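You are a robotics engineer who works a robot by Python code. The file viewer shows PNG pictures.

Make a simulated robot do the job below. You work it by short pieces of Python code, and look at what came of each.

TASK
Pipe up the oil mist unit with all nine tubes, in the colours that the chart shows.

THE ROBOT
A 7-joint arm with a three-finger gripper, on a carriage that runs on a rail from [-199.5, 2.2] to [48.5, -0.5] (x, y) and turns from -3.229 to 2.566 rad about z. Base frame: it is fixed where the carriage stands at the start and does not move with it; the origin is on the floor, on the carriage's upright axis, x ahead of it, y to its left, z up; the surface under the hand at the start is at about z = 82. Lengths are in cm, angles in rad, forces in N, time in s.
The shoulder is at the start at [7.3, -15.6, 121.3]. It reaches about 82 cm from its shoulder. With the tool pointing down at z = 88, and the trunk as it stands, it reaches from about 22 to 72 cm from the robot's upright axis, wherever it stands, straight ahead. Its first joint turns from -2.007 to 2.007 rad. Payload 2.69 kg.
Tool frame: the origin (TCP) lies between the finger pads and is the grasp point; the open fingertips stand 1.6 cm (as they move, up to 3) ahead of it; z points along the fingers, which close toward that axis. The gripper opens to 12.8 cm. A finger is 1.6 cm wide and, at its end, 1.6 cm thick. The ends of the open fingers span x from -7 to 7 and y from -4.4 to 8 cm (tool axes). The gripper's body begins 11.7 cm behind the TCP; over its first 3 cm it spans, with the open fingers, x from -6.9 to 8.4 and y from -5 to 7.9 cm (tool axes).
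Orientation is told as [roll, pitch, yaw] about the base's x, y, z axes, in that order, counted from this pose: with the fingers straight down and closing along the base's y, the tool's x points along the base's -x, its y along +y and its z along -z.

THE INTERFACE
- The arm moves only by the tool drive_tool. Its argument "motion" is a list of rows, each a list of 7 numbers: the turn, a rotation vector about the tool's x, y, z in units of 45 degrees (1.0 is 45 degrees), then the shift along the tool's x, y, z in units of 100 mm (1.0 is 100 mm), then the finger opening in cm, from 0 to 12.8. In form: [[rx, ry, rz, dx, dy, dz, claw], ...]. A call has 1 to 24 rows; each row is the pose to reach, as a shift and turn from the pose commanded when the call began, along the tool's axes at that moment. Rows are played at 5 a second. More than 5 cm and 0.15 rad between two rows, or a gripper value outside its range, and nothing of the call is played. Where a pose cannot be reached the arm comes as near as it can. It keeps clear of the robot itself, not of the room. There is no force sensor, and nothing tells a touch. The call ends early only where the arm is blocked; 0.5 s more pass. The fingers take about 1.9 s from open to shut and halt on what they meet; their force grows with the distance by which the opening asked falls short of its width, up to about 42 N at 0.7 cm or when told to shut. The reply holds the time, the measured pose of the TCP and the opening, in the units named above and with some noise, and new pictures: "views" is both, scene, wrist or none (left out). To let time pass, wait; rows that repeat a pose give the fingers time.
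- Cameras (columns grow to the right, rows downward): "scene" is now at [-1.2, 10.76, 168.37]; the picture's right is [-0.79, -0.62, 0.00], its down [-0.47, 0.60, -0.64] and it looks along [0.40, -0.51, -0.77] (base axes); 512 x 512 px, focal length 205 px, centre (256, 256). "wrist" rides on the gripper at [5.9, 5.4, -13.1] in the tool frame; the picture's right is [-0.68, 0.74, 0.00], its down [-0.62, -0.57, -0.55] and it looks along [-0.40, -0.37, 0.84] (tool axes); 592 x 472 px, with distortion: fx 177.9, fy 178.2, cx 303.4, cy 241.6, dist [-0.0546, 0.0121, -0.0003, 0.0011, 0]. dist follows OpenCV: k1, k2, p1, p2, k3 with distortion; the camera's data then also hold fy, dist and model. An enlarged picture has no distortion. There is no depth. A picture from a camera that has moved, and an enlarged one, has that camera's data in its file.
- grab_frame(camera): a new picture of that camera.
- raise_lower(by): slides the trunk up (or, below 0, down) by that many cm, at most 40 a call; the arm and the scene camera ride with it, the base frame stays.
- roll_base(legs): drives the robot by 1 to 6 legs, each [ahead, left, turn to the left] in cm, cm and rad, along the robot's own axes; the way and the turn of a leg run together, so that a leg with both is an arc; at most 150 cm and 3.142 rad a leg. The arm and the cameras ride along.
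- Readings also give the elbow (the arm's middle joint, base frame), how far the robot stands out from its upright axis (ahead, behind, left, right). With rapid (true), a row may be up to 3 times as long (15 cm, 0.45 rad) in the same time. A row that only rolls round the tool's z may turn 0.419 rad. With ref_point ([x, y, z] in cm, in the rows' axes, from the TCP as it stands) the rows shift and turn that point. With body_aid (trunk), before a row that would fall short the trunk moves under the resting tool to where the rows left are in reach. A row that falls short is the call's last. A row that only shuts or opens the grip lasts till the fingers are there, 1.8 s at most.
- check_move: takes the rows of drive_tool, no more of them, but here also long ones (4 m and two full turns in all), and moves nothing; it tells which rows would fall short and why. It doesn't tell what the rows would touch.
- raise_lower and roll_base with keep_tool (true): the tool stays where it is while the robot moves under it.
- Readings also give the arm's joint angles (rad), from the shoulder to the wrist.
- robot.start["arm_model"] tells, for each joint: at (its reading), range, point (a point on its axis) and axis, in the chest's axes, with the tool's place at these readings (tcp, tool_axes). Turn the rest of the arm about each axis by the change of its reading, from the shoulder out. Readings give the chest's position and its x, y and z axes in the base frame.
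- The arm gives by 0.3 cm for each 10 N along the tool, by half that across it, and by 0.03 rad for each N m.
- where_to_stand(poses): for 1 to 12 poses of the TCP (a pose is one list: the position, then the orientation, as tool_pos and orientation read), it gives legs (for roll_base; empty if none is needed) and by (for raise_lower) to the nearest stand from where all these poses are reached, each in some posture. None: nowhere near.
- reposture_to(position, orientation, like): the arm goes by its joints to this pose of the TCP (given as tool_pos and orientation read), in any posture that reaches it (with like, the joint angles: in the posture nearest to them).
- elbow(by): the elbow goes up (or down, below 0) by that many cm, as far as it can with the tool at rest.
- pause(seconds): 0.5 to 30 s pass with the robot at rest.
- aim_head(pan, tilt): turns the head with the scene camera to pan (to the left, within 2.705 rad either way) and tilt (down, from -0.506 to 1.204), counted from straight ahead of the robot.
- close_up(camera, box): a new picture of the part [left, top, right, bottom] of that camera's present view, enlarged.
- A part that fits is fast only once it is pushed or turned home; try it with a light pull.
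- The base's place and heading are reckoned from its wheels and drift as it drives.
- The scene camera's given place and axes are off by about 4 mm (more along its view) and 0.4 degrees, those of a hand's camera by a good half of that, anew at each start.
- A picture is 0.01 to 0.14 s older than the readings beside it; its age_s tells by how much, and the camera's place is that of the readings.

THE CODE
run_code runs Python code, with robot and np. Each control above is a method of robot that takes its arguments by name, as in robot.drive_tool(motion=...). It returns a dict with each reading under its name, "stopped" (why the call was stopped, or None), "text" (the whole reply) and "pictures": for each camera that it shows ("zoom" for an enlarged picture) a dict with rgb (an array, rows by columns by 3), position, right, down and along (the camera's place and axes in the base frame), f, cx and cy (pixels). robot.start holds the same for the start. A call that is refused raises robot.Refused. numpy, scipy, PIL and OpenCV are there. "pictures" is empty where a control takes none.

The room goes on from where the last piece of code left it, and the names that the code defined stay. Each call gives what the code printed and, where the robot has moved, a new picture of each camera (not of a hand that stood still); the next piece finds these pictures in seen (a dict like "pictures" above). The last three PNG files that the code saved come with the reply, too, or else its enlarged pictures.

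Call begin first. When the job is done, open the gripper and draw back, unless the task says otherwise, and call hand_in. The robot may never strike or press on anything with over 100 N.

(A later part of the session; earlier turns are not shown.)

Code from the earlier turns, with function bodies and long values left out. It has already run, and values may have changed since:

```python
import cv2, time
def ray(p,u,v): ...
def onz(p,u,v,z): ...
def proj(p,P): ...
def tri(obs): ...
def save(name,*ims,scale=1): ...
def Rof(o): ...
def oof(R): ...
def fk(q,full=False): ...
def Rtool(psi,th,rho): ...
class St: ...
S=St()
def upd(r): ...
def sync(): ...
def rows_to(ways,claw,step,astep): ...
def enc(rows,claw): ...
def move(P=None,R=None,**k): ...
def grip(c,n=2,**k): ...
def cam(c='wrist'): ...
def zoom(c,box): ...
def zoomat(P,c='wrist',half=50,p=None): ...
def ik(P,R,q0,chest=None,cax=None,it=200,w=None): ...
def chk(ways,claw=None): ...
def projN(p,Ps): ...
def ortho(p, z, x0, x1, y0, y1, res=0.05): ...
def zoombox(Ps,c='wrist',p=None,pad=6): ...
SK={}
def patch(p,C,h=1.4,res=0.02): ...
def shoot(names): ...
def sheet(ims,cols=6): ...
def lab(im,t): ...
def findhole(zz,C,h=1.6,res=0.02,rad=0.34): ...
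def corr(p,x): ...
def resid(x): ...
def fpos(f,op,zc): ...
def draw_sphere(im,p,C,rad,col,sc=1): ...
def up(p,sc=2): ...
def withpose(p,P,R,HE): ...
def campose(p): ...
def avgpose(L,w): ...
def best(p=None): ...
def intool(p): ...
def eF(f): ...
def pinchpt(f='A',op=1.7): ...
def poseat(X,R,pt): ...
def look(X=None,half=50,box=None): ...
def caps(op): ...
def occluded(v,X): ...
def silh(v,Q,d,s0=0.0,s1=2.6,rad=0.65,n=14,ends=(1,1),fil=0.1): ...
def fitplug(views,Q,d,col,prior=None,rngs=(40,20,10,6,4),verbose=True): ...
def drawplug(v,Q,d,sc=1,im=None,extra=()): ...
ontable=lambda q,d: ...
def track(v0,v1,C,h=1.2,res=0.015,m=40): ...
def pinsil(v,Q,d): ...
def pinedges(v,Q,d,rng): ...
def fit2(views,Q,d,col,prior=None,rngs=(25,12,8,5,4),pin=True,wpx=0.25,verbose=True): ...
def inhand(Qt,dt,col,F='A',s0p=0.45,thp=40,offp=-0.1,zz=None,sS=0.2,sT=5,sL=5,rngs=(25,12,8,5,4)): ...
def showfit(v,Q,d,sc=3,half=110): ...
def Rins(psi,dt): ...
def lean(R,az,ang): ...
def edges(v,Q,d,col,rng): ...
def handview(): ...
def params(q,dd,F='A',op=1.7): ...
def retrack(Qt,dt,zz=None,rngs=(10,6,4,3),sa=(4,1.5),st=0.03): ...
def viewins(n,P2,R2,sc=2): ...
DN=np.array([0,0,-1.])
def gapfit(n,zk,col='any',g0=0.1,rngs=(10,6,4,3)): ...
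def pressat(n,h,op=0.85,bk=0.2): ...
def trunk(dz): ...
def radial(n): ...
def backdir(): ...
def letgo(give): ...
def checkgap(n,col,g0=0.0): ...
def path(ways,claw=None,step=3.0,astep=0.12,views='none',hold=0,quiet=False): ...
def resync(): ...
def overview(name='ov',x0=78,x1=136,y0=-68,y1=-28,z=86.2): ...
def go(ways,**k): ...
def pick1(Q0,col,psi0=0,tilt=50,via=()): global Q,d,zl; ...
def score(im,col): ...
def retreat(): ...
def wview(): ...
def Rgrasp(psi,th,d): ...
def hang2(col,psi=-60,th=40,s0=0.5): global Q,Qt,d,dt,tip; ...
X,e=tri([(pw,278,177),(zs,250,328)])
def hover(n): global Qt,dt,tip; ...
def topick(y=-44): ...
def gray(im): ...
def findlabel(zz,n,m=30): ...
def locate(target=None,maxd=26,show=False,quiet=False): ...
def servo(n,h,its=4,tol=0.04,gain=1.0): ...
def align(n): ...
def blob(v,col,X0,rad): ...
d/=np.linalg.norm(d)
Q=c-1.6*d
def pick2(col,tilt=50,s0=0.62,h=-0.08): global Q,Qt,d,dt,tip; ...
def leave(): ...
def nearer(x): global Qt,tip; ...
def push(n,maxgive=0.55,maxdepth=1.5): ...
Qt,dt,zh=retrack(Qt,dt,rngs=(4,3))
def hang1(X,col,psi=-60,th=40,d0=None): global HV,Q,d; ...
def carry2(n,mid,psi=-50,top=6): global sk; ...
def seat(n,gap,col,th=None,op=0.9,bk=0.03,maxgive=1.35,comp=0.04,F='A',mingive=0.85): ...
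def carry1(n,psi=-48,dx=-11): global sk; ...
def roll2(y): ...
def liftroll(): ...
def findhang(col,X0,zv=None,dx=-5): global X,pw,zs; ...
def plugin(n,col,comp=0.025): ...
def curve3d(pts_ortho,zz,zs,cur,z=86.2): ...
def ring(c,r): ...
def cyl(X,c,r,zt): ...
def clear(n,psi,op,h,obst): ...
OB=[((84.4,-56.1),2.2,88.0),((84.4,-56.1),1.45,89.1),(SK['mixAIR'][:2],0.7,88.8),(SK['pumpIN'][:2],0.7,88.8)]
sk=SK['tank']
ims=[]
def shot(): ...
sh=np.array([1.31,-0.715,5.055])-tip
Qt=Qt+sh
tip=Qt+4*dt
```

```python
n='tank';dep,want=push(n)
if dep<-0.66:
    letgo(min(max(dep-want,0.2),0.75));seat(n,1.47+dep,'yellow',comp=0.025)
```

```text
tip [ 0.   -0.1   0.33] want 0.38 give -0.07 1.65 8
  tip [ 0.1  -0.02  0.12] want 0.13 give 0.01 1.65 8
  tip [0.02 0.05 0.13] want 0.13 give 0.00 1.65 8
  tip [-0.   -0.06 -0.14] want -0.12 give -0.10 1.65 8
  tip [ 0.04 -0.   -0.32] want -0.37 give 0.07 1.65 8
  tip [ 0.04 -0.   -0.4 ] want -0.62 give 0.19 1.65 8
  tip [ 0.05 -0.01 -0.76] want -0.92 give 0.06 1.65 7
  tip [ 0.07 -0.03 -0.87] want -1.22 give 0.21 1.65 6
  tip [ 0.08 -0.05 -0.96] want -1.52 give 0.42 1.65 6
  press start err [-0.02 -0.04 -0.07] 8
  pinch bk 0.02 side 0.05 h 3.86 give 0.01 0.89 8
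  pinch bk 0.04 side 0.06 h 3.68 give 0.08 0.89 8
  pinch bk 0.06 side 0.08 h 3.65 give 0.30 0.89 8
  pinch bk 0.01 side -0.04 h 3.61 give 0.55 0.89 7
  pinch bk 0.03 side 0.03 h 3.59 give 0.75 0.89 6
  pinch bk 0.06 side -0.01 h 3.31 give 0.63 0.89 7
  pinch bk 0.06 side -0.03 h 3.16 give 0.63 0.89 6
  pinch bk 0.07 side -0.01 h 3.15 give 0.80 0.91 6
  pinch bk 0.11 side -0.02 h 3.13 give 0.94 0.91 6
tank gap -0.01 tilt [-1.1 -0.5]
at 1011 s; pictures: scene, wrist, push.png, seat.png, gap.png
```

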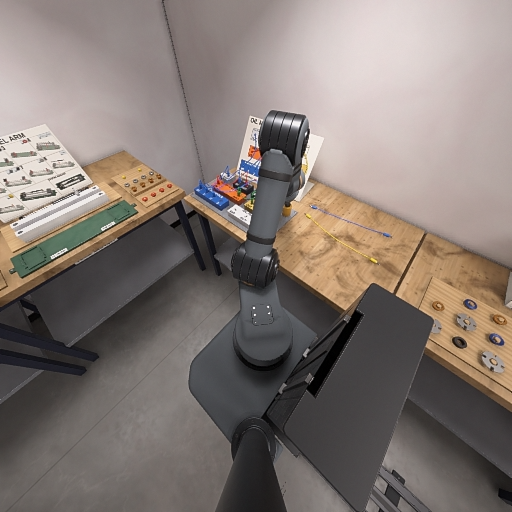

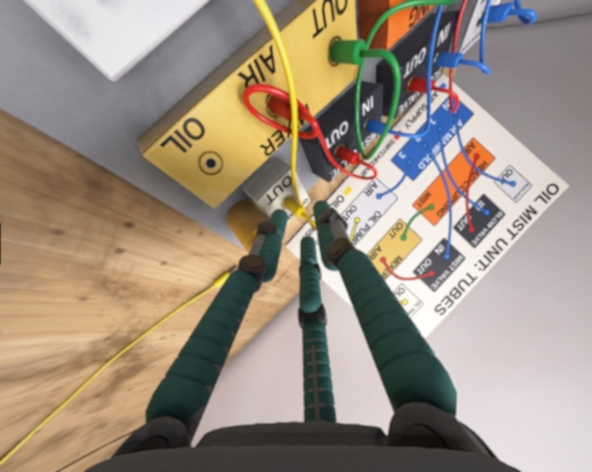

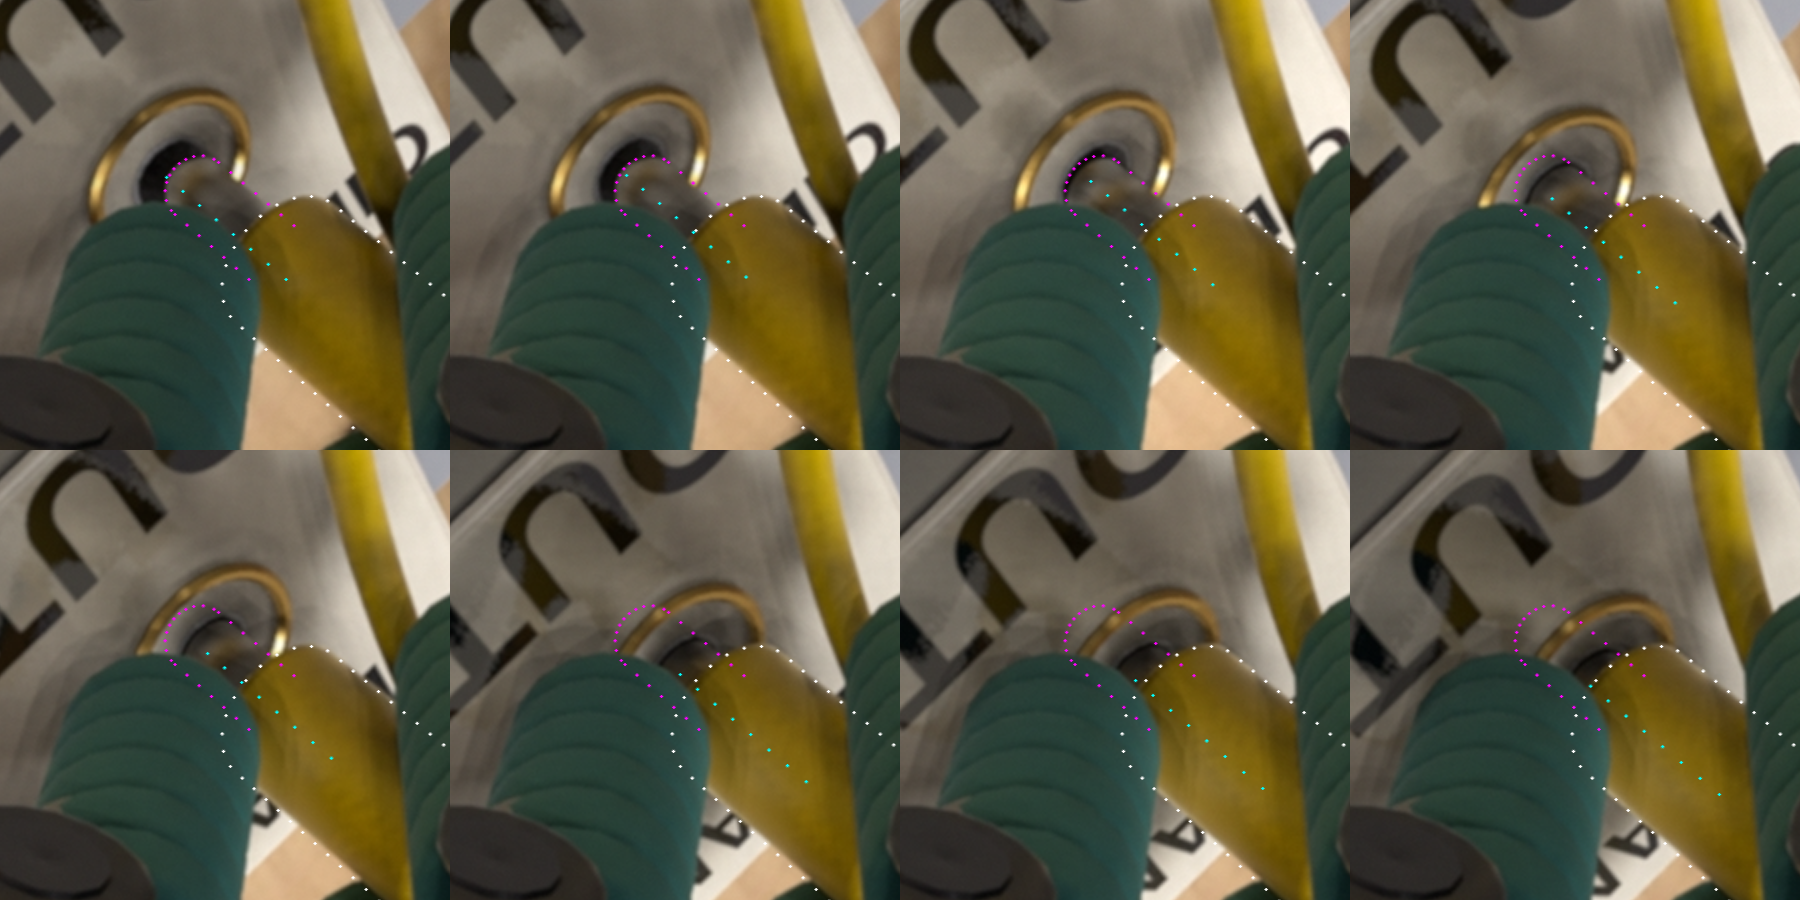

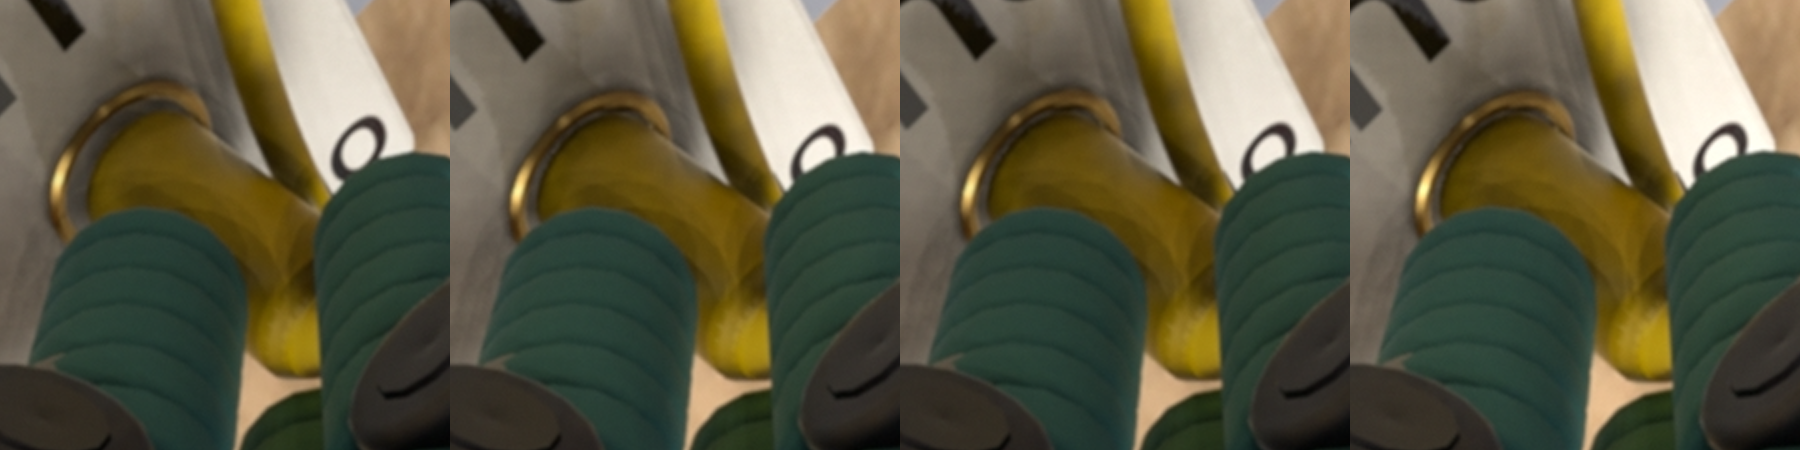

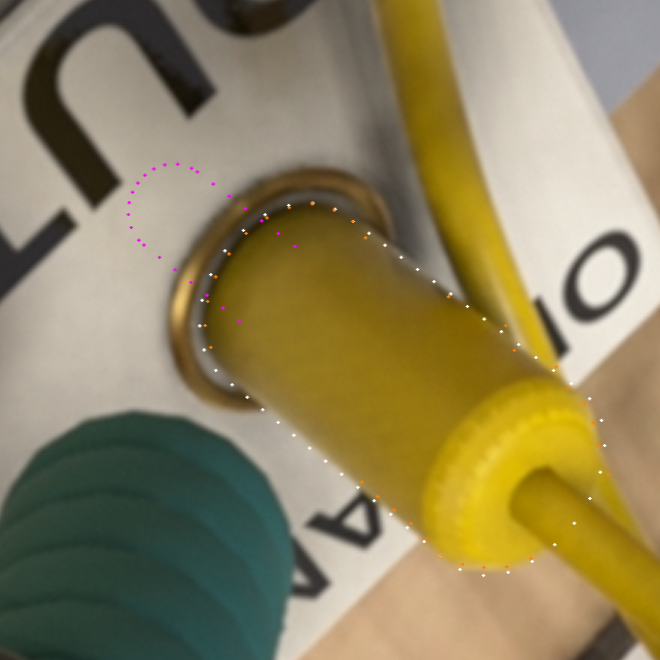

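```python
retreat()
go([(S.cP+[-3,2,5],Rtool(-40,40,120)),([84,-48,107],Rtool(-30,35,50)),([76,-54,104],Rtool(-10,40,-20))],step=2.5,claw=2.6,hold=3)
zs=zoomat([92,-46,89],c='scene',half=36);save('b',up(zs,2))
pw=wview()
```

```text
at [ 75.89 -53.75 104.03] err [-0.11  0.25  0.03] aerr 0.003 op 2.53 q [1.12 0.52 0.37 1.7  0.4  1.34 1.27] t 1017.7
at 1018 s; pictures: scene, wrist, b.png
```

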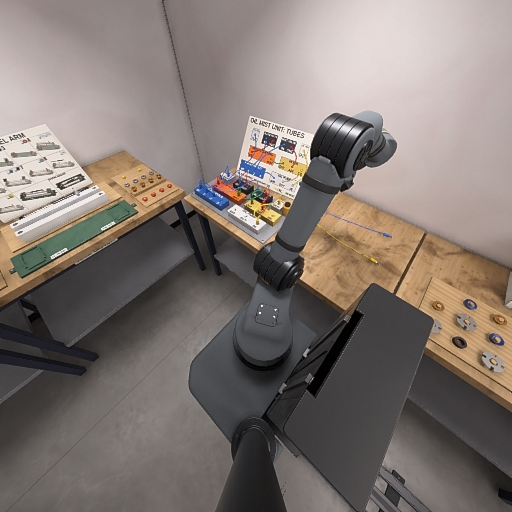

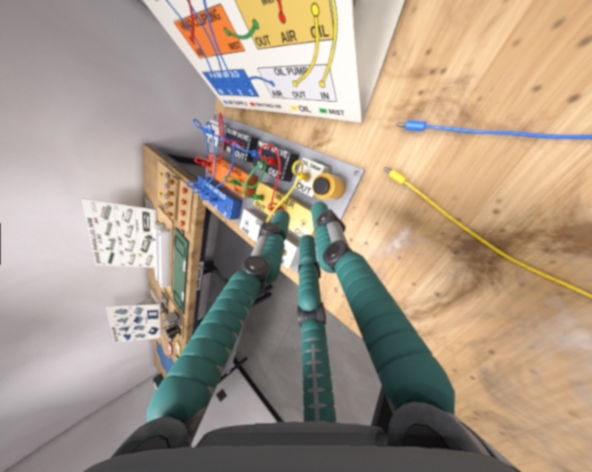

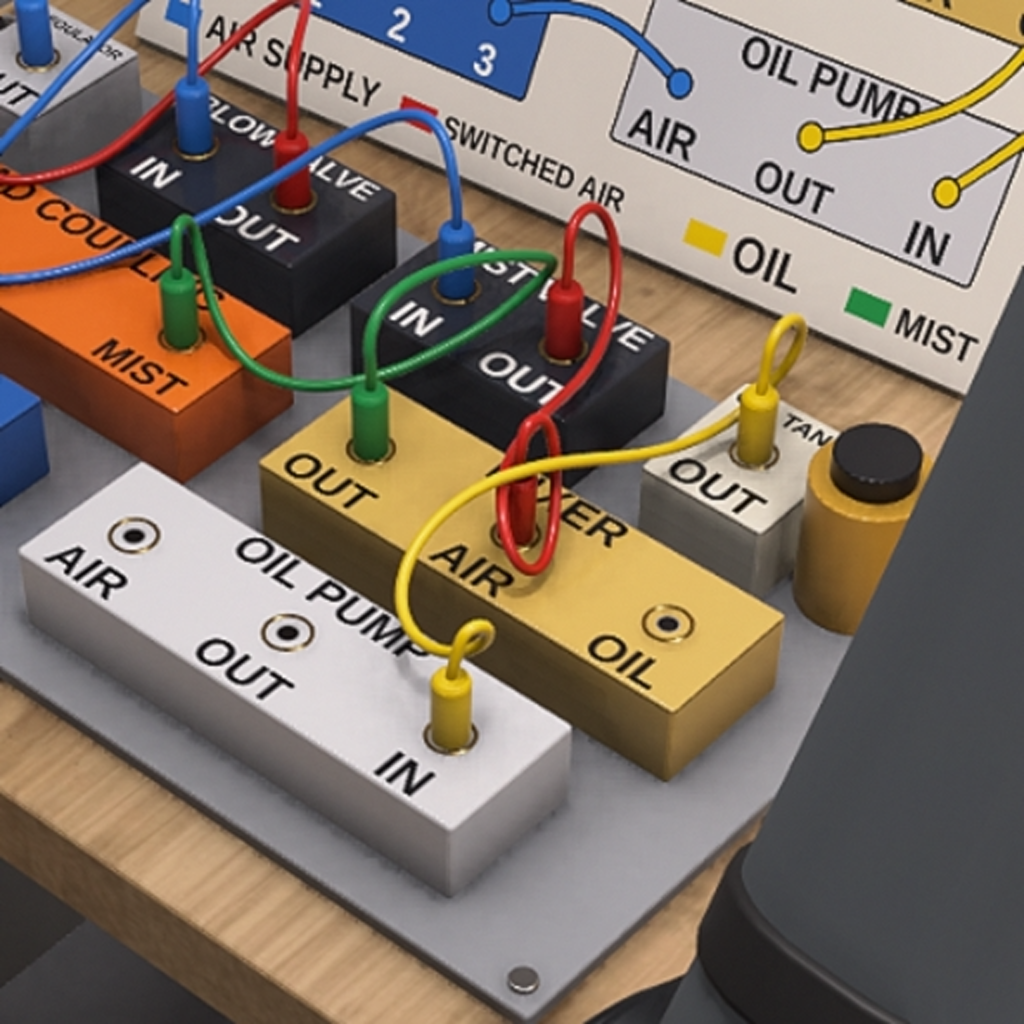

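```python
a=onz(pw,404,181,82.7);b=onz(pw,386,169,82.7);print(a,b,np.degrees(np.arctan2(*(b-a)[1::-1])))
a2=onz(pw,425,127,82.7);b2=onz(pw,399,125,82.7);print(a2,b2,np.degrees(np.arctan2(*(b2-a2)[1::-1])))
pick1(a[:2],'yellow',psi0=-14)
print(Q,d)
```

```text
[ 74.11011599 -61.8252403   82.7       ] [ 77.57854392 -62.53963392  82.7       ] -11.638475643893198
[ 75.26464044 -69.57467706  82.7       ] [ 78.90455559 -69.01627998  82.7       ] 8.72171321268588
at [ 72.06 -61.    94.79] err [-0.06  0.33  0.03] aerr 0.004 op 2.53 q [1.19 0.57 0.75 1.59 0.7  1.27 1.12] t 1019.6
fit rear [ 73.98 -61.73  82.7 ] dir [ 0.98  -0.2   -0.002] n 70 med px 0.50 bias [ 0.1 -0.4]
[ 73.98107907 -61.73060009  82.69944253] [ 0.97975181 -0.20020899 -0.00165993]
at 1020 s; pictures: scene, wrist, a.png
```

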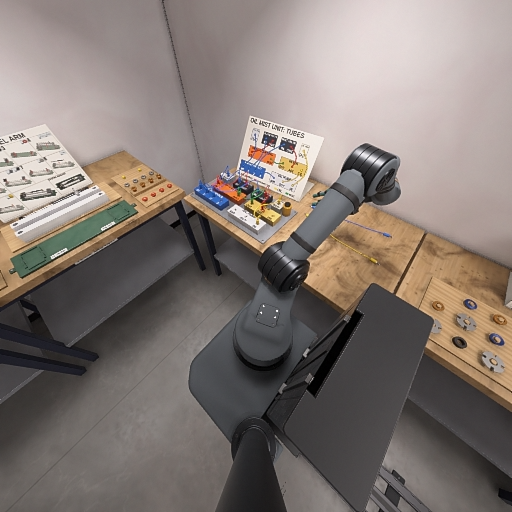

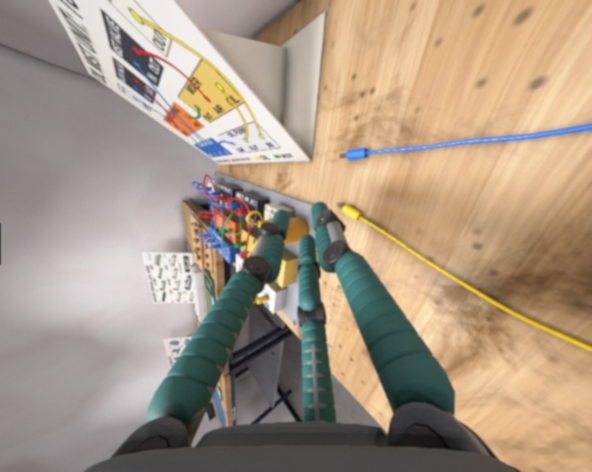

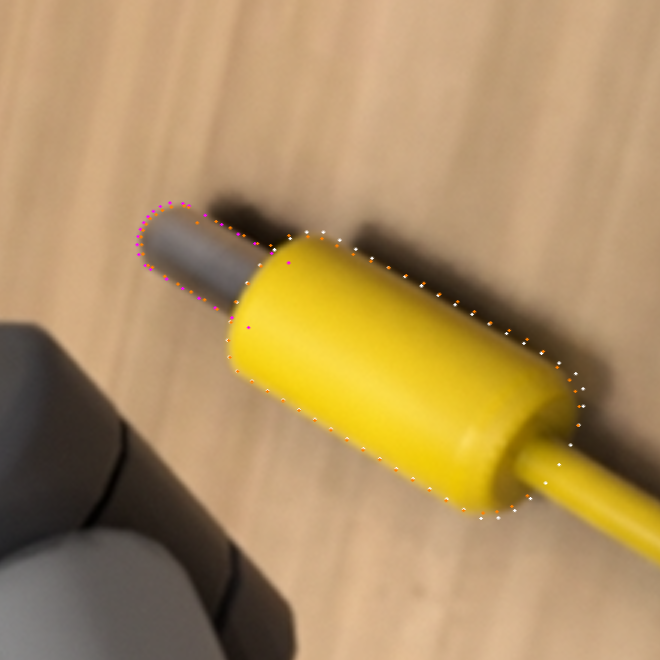

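```python
pick2('yellow');nearer(0.1)
```

```text
fit rear [ 73.97 -61.95  82.7 ] dir [ 0.98  -0.201 -0.002] n 31 med px 0.32 bias [-0.1 -0.2]
shift [-0.01 -0.22] oz 0.06
at [ 73.1  -61.69  85.1 ] err [-0.16  0.11  0.18] aerr 0.009 op 1.98 q [1.18 0.57 1.02 1.5  0.8  1.19 0.95] t 1025.8
at [ 73.07 -61.41  84.99] err [-0.19  0.39  0.07] aerr 0.009 op 1.74 q [1.18 0.57 1.02 1.5  0.8  1.19 0.94] t 1027.4
fit rear [-1.16  0.64  2.34] dir [ 0.592 -0.264  0.762] n 44 med px 0.41 bias [-0.8 -0.1]
theta 40.2 lat 3.9 s0 0.40 off -0.31 side -0.00 tip [ 1.21 -0.42  5.39]
fit rear [-1.17  0.64  2.34] dir [ 0.594 -0.264  0.76 ] n 44 med px 0.41 bias [-0.6 -0.1]
theta 40.3 lat 3.9 s0 0.41 off -0.30 side -0.00 tip [ 1.21 -0.41  5.38]
at 1029 s; pictures: scene, wrist, b.png
```

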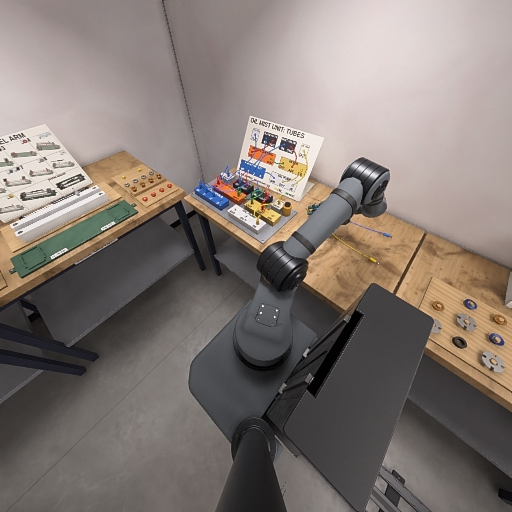

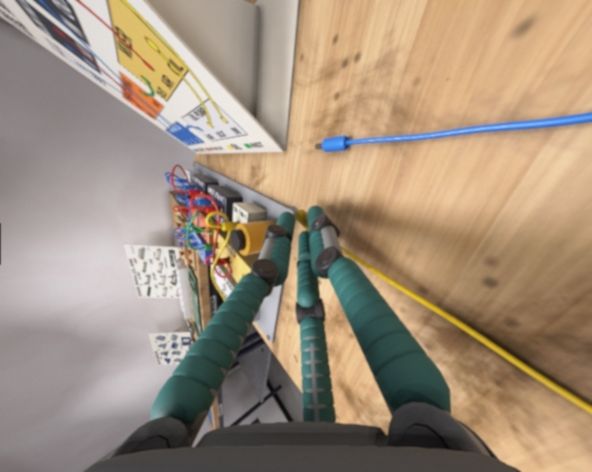

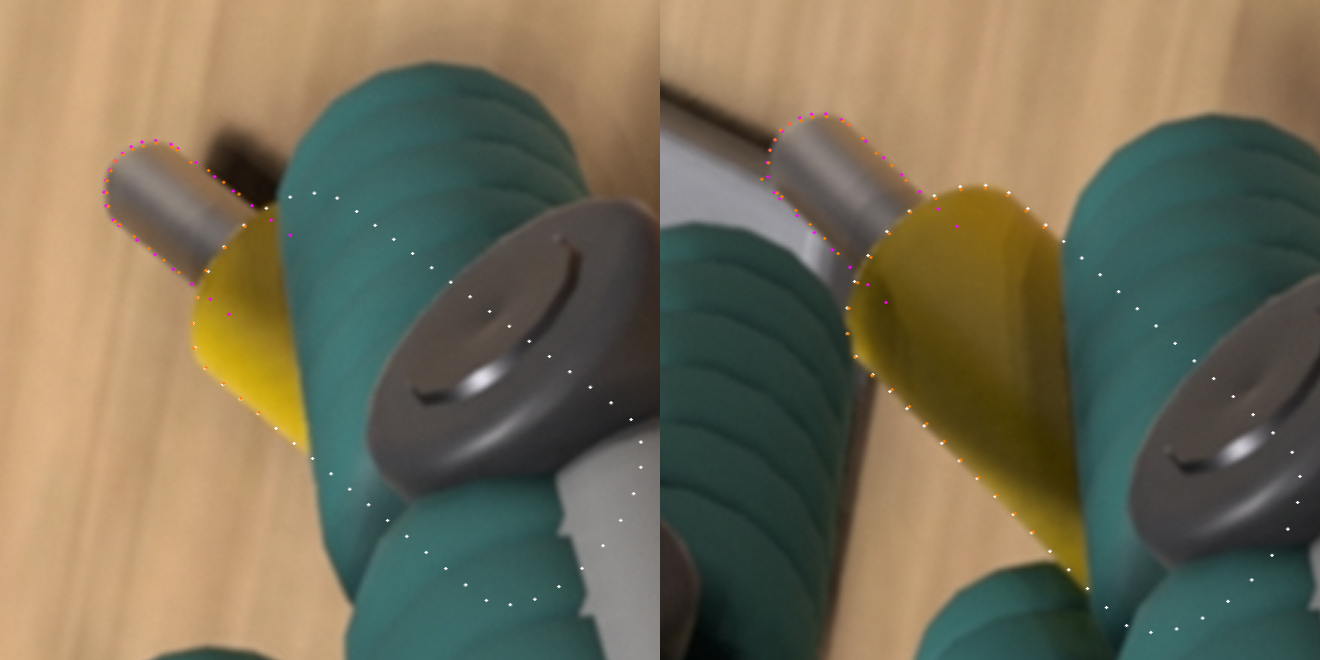

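```python
liftroll()
carry1('pumpOUT',psi=-56,dx=-7)
```

```text
at [ 64.05 -59.27 122.16] err [-0.21  0.53  0.16] aerr 0.005 op 1.74 q [1.24 0.71 0.1  1.54 0.53 1.43 1.86] t 1033.2
at [ 99.92 -24.79 118.84] err [-0.08  0.21 -0.16] aerr 0.005 op 1.74 q [ 0.39  0.03 -0.3   1.84 -0.43  1.07  0.46] t 1043.5
at [ 94.02 -37.1   93.08] err [-0.09  0.18 -0.12] aerr 0.005 op 1.74 q [-0.08  1.08  0.31  2.34 -0.02 -0.26  0.54] t 1052.3
theta 40.5 lat 4.0 s0 0.48 off -0.25 side 0.05 tip [ 1.24 -0.38  5.28]
locate ['pumpOUT', 'LpumpOUT', 'LpumpIN', 'pumpAIR', 'LpumpAIR', 'LheadMIST', 'man3', 'Lman3', 'Lman2'] dP vs cmd [-0.15  0.39 -0.19] rot [-0.0011 -0.0071 -0.0069] res [0.4 0.6 1.5 1.4 0.5 1.2 0.3 0.9 0.9]
[-0.13  0.39  2.12]
at 1054 s; pictures: scene, wrist, loc.png, a.png
```

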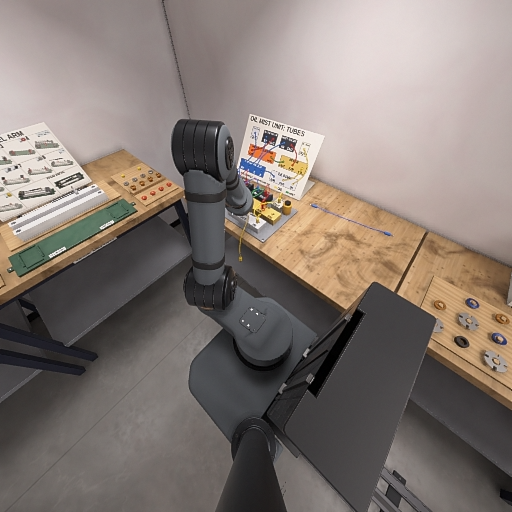

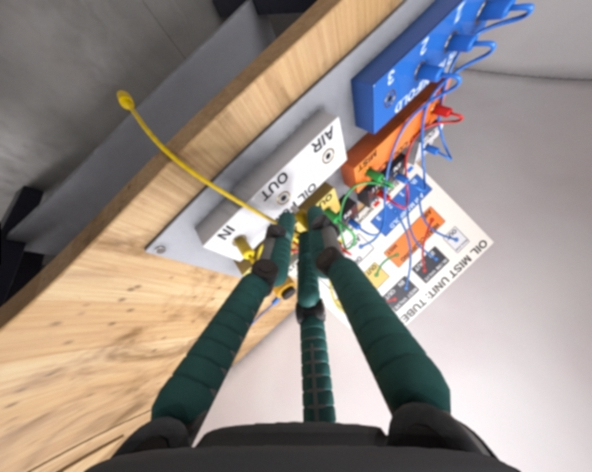

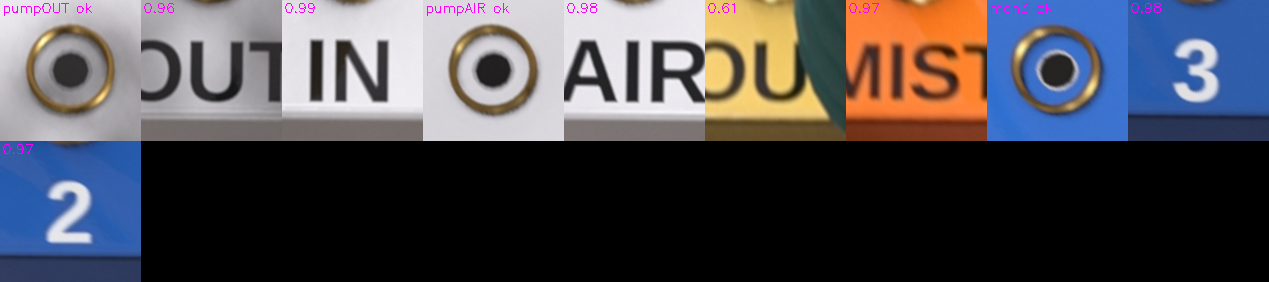

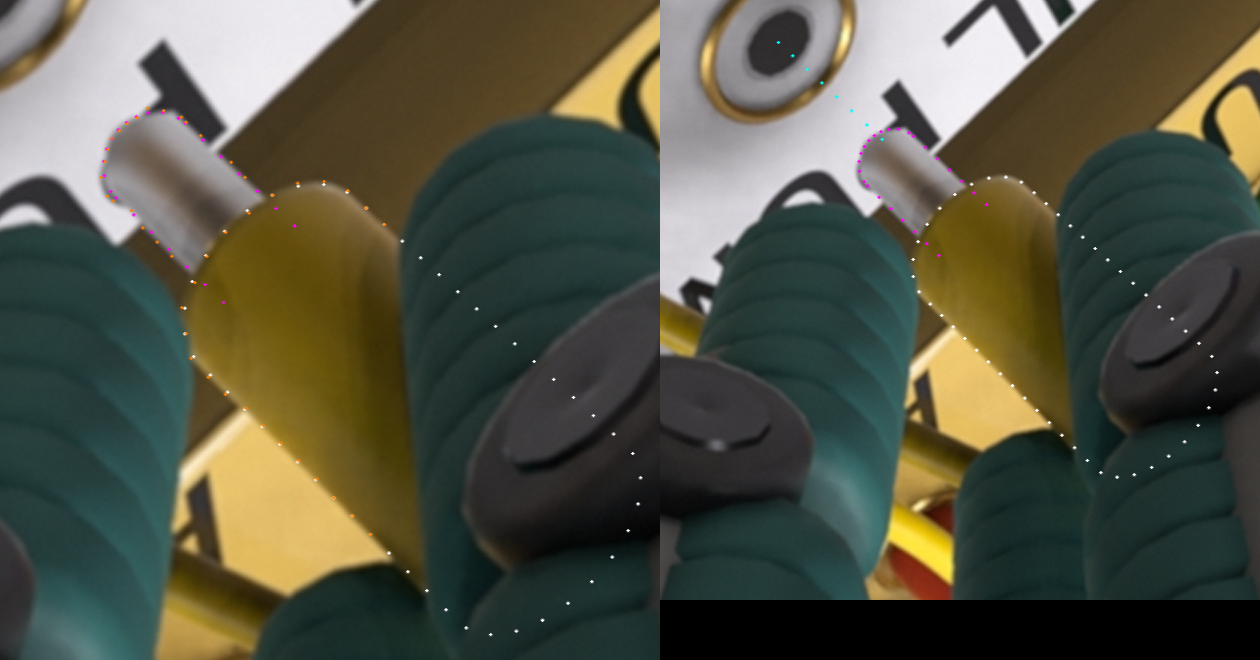

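```python
plugin('pumpOUT','yellow')
```

```text
servo 1.1 err [ 0.11 -0.02  0.07] axis [ 0.4 -0.2] 9 True its 2
  servo 0.6 err [-0.02 -0.02 -0.04] axis [ 0.5 -0.1] 9 True its 3
  tip [ 0.06 -0.13  0.51] want 0.31 give 0.14 1.74 9
  tip [-0.09 -0.1   0.13] want 0.06 give 0.09 1.74 9
  tip [-0.05  0.06  0.18] want 0.06 give 0.06 1.74 9
  tip [-0.02  0.03 -0.08] want -0.19 give 0.09 1.74 9
  tip [ 0.04  0.02 -0.21] want -0.44 give 0.24 1.74 9
  tip [ 0.05  0.01 -0.37] want -0.69 give 0.27 1.74 9
  tip [ 0.06  0.01 -0.67] want -0.99 give 0.30 1.74 9
  tip [ 0.07  0.01 -0.78] want -1.29 give 0.49 1.74 8
  tip [ 0.12 -0.01 -0.88] want -1.59 give 0.79 1.74 8
  press start err [-0.06 -0.01  0.01] 9
  pinch bk 0.04 side -0.06 h 3.97 give -0.08 0.9 9
  pinch bk 0.06 side 0.04 h 3.72 give -0.08 0.9 9
  pinch bk 0.01 side 0.00 h 3.68 give 0.13 0.9 9
  pinch bk 0.03 side -0.10 h 3.64 give 0.34 0.9 9
  pinch bk 0.08 side -0.11 h 3.59 give 0.53 0.95 8
  pinch bk 0.08 side -0.10 h 3.28 give 0.39 0.95 8
  pinch bk 0.13 side -0.08 h 3.19 give 0.53 0.95 8
  pinch bk 0.12 side -0.08 h 3.18 give 0.70 0.95 6
  pinch bk 0.12 side -0.09 h 3.15 give 0.86 0.95 5
  pinch bk 0.13 side -0.07 h 3.07 give 0.97 1.0 4
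  pinch bk 0.32 side -0.04 h 2.94 give 1.02 1.08 4
  pinch bk 0.29 side -0.03 h 2.95 give 1.21 1.08 4
pumpOUT gap 0.08 tilt [ 0.5 -0.2]
at 1095 s; pictures: scene, wrist, push.png, seat.png, gap.png
```

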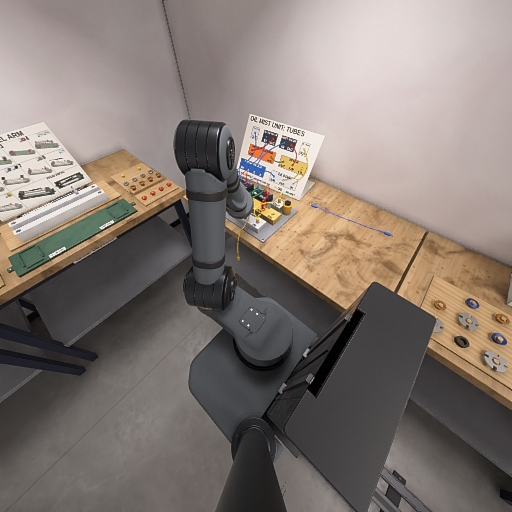

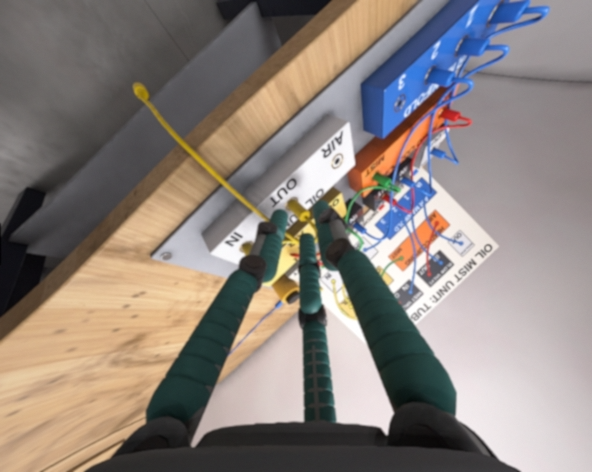

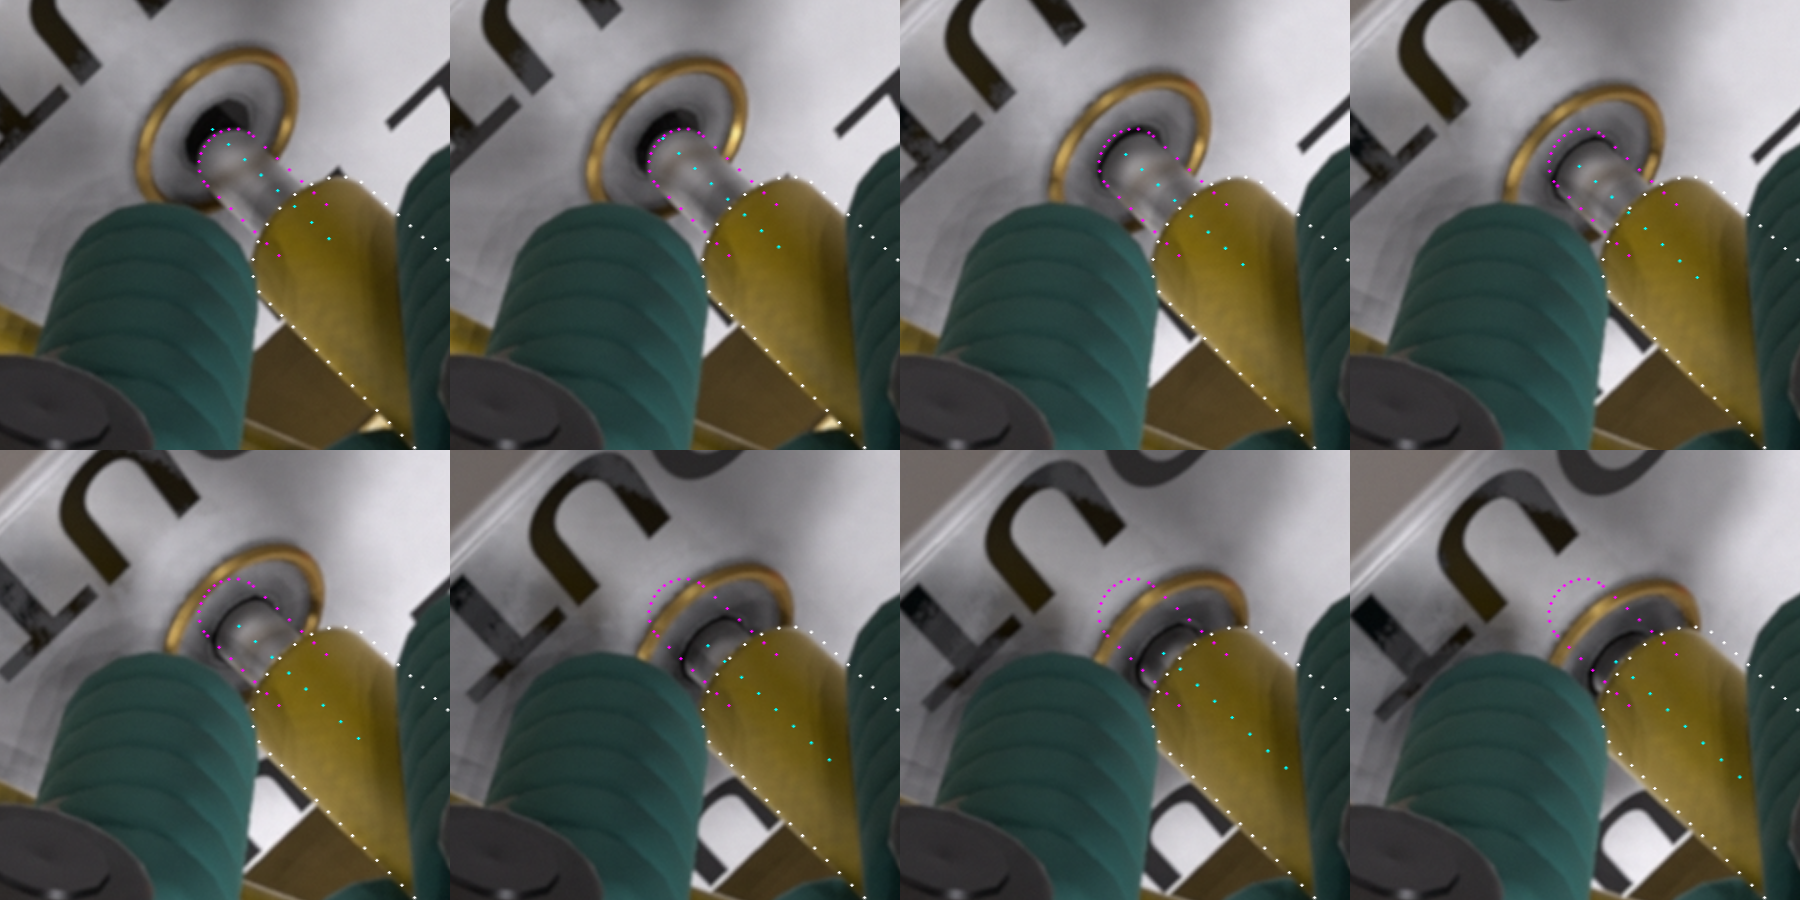

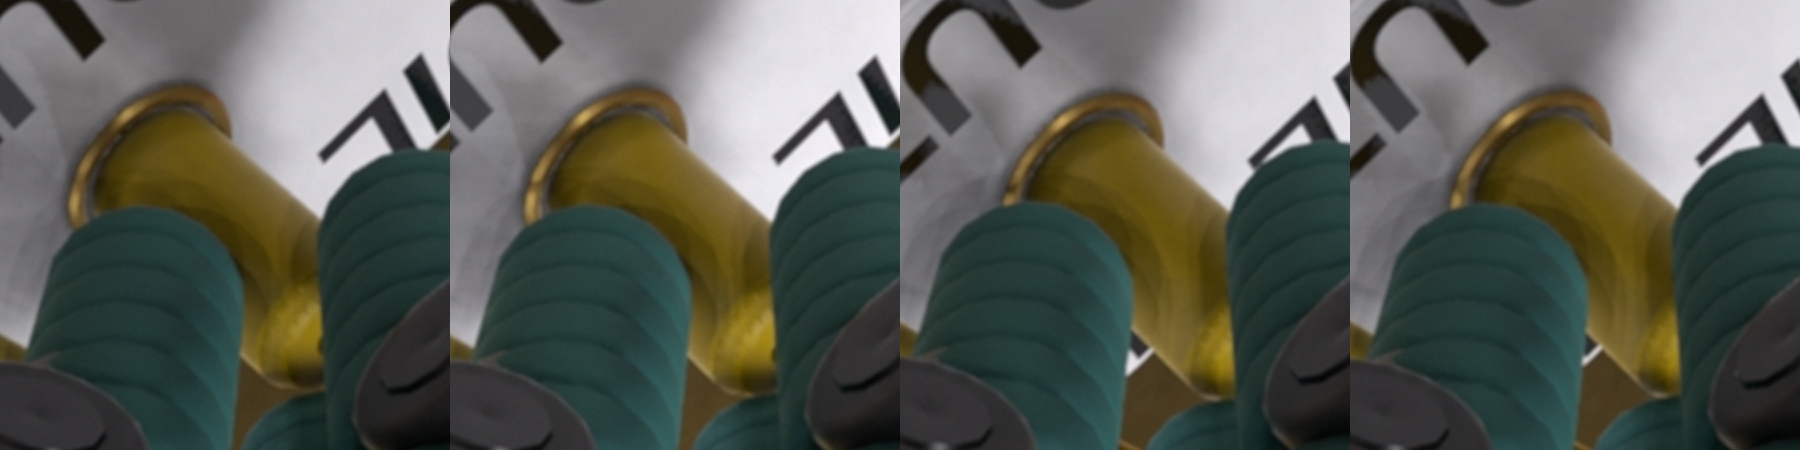

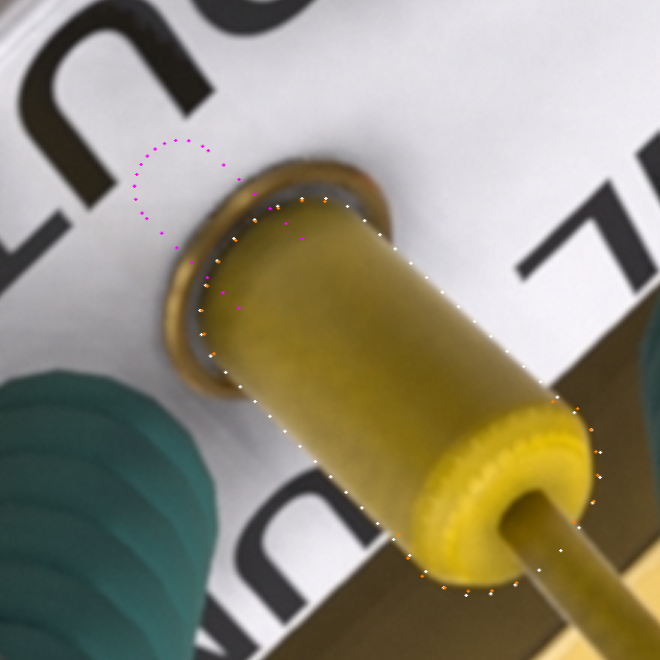

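```python
pw=wview();zs=zoomat([92,-28,66],c='scene',half=43)
b=blob(zs,'yellow',np.array([92,-28,66.]),6);X0,e=tri([(pw,140,90),(zs,*b)]);print(X0,e)
retreat()
if findhang('yellow',X0,dx=-3):
    hang1(X,'yellow',psi=-60);print(Q,d,S.q)
```

```text
[ 92.1768216  -27.96065124  67.32663987] [0.19, 0.19]
at [ 89.01 -18.96  84.36] err [-0.17  0.04  0.03] aerr 0.008 op 3.58 q [-1.2   1.89  0.62  2.41  0.6  -0.74  0.64] t 1102.1
[ 92.17 -27.77  66.6 ] [0.32, 0.32]
fit rear [ 91.96 -27.89  67.99] dir [ 0.037  0.019 -0.999] n 57 med px 0.16 bias [0.2 0.1]
fit rear [ 91.87 -27.34  68.72] dir [ 0.03   0.016 -0.999] n 99 med px 1.43 bias [-0.1  0.1]
[ 91.87080838 -27.34356528  68.72371424] [ 0.02979377  0.01598209 -0.99942829] [-1.166  2.005  1.08   2.161  0.386 -0.935  0.848]
at 1104 s; pictures: scene, wrist, b.png, c.png
```

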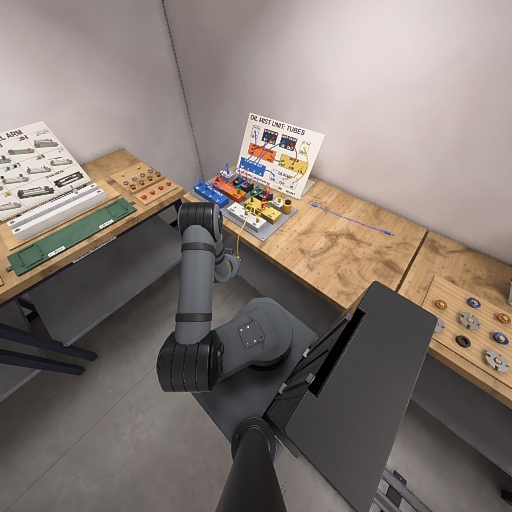

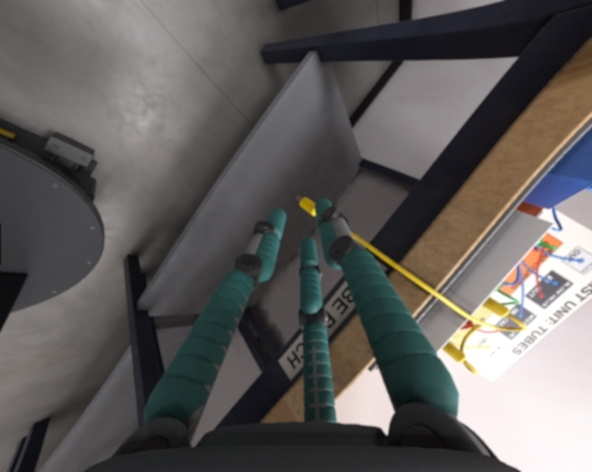

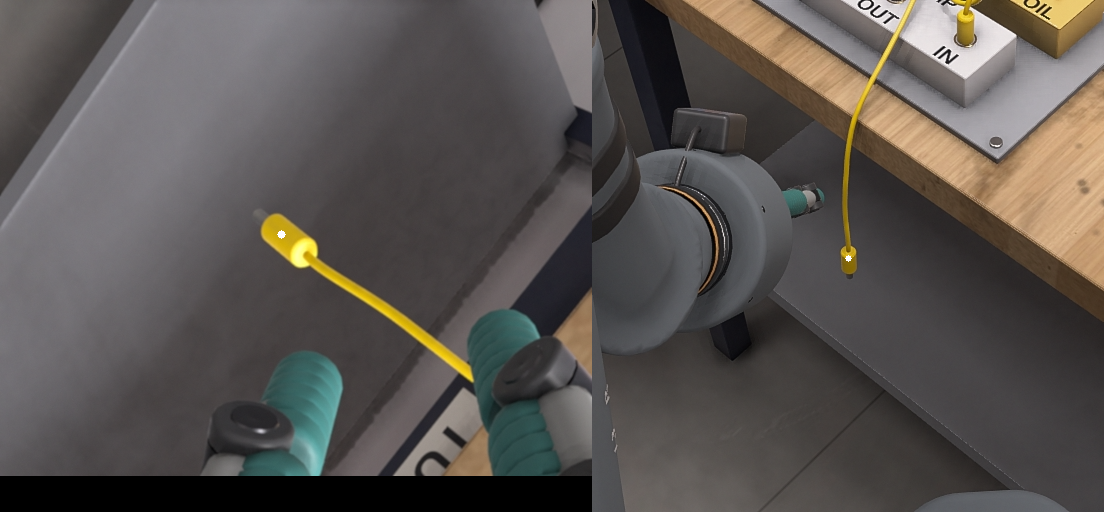

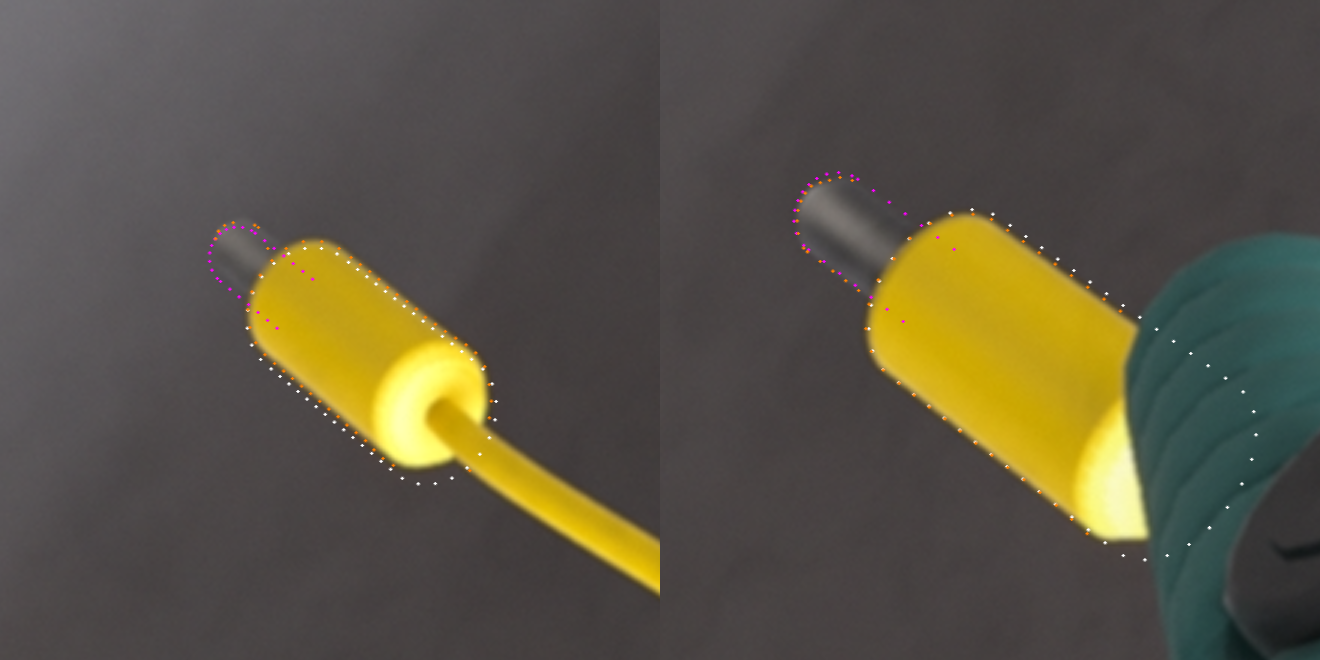

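```python
robot.pause(seconds=2)
Pk,Rk=S.cP.copy(),S.cR.copy();bk=backdir();lat=np.cross(bk,DN)
Qg=np.array([91.95,-28.1,67.7]);V=[look(Qg+1.5*DN)]
go([(Pk+3*bk+[0,0,-3.5],Rk)],step=1,hold=5,quiet=True);V.append(look(Qg+1.5*DN))
go([(Pk+1.5*bk+[0,0,1]+2.5*lat*np.sign(lat[0]),Rk)],step=1,hold=5,quiet=True);V.append(look(Qg+1.5*DN))
for v in V: fit2([v],Qg,DN,'yellow',lambda q,dd:np.r_[(q-Qg)/1.0,dd[:2]/0.1],rngs=(60,40,25,12,8,5,4))
Q,d=fit2(V,Qg,DN,'yellow',lambda q,dd:np.r_[dd[:2]/0.05],rngs=(60,40,25,12,8,5,4))
save('c',*[showfit(v,Q,d) for v in V])
go([(Pk,Rk)],step=1,hold=2,quiet=True)
```

```text
fit rear [ 91.91 -28.09  68.02] dir [ 0.032  0.021 -0.999] n 52 med px 0.18 bias [0.1 0.2]
fit rear [ 91.92 -28.15  67.8 ] dir [ 0.026 -0.001 -1.   ] n 13 med px 0.22 bias [0.1 0. ]
fit rear [ 91.87 -28.02  67.97] dir [ 0.032  0.024 -0.999] n 52 med px 0.13 bias [0.2 0.2]
fit rear [ 91.89 -27.98  67.95] dir [ 0.033 -0.011 -0.999] n 111 med px 0.89 bias [-0.1  0.2]
at 1112 s; pictures: scene, wrist, c.png
```

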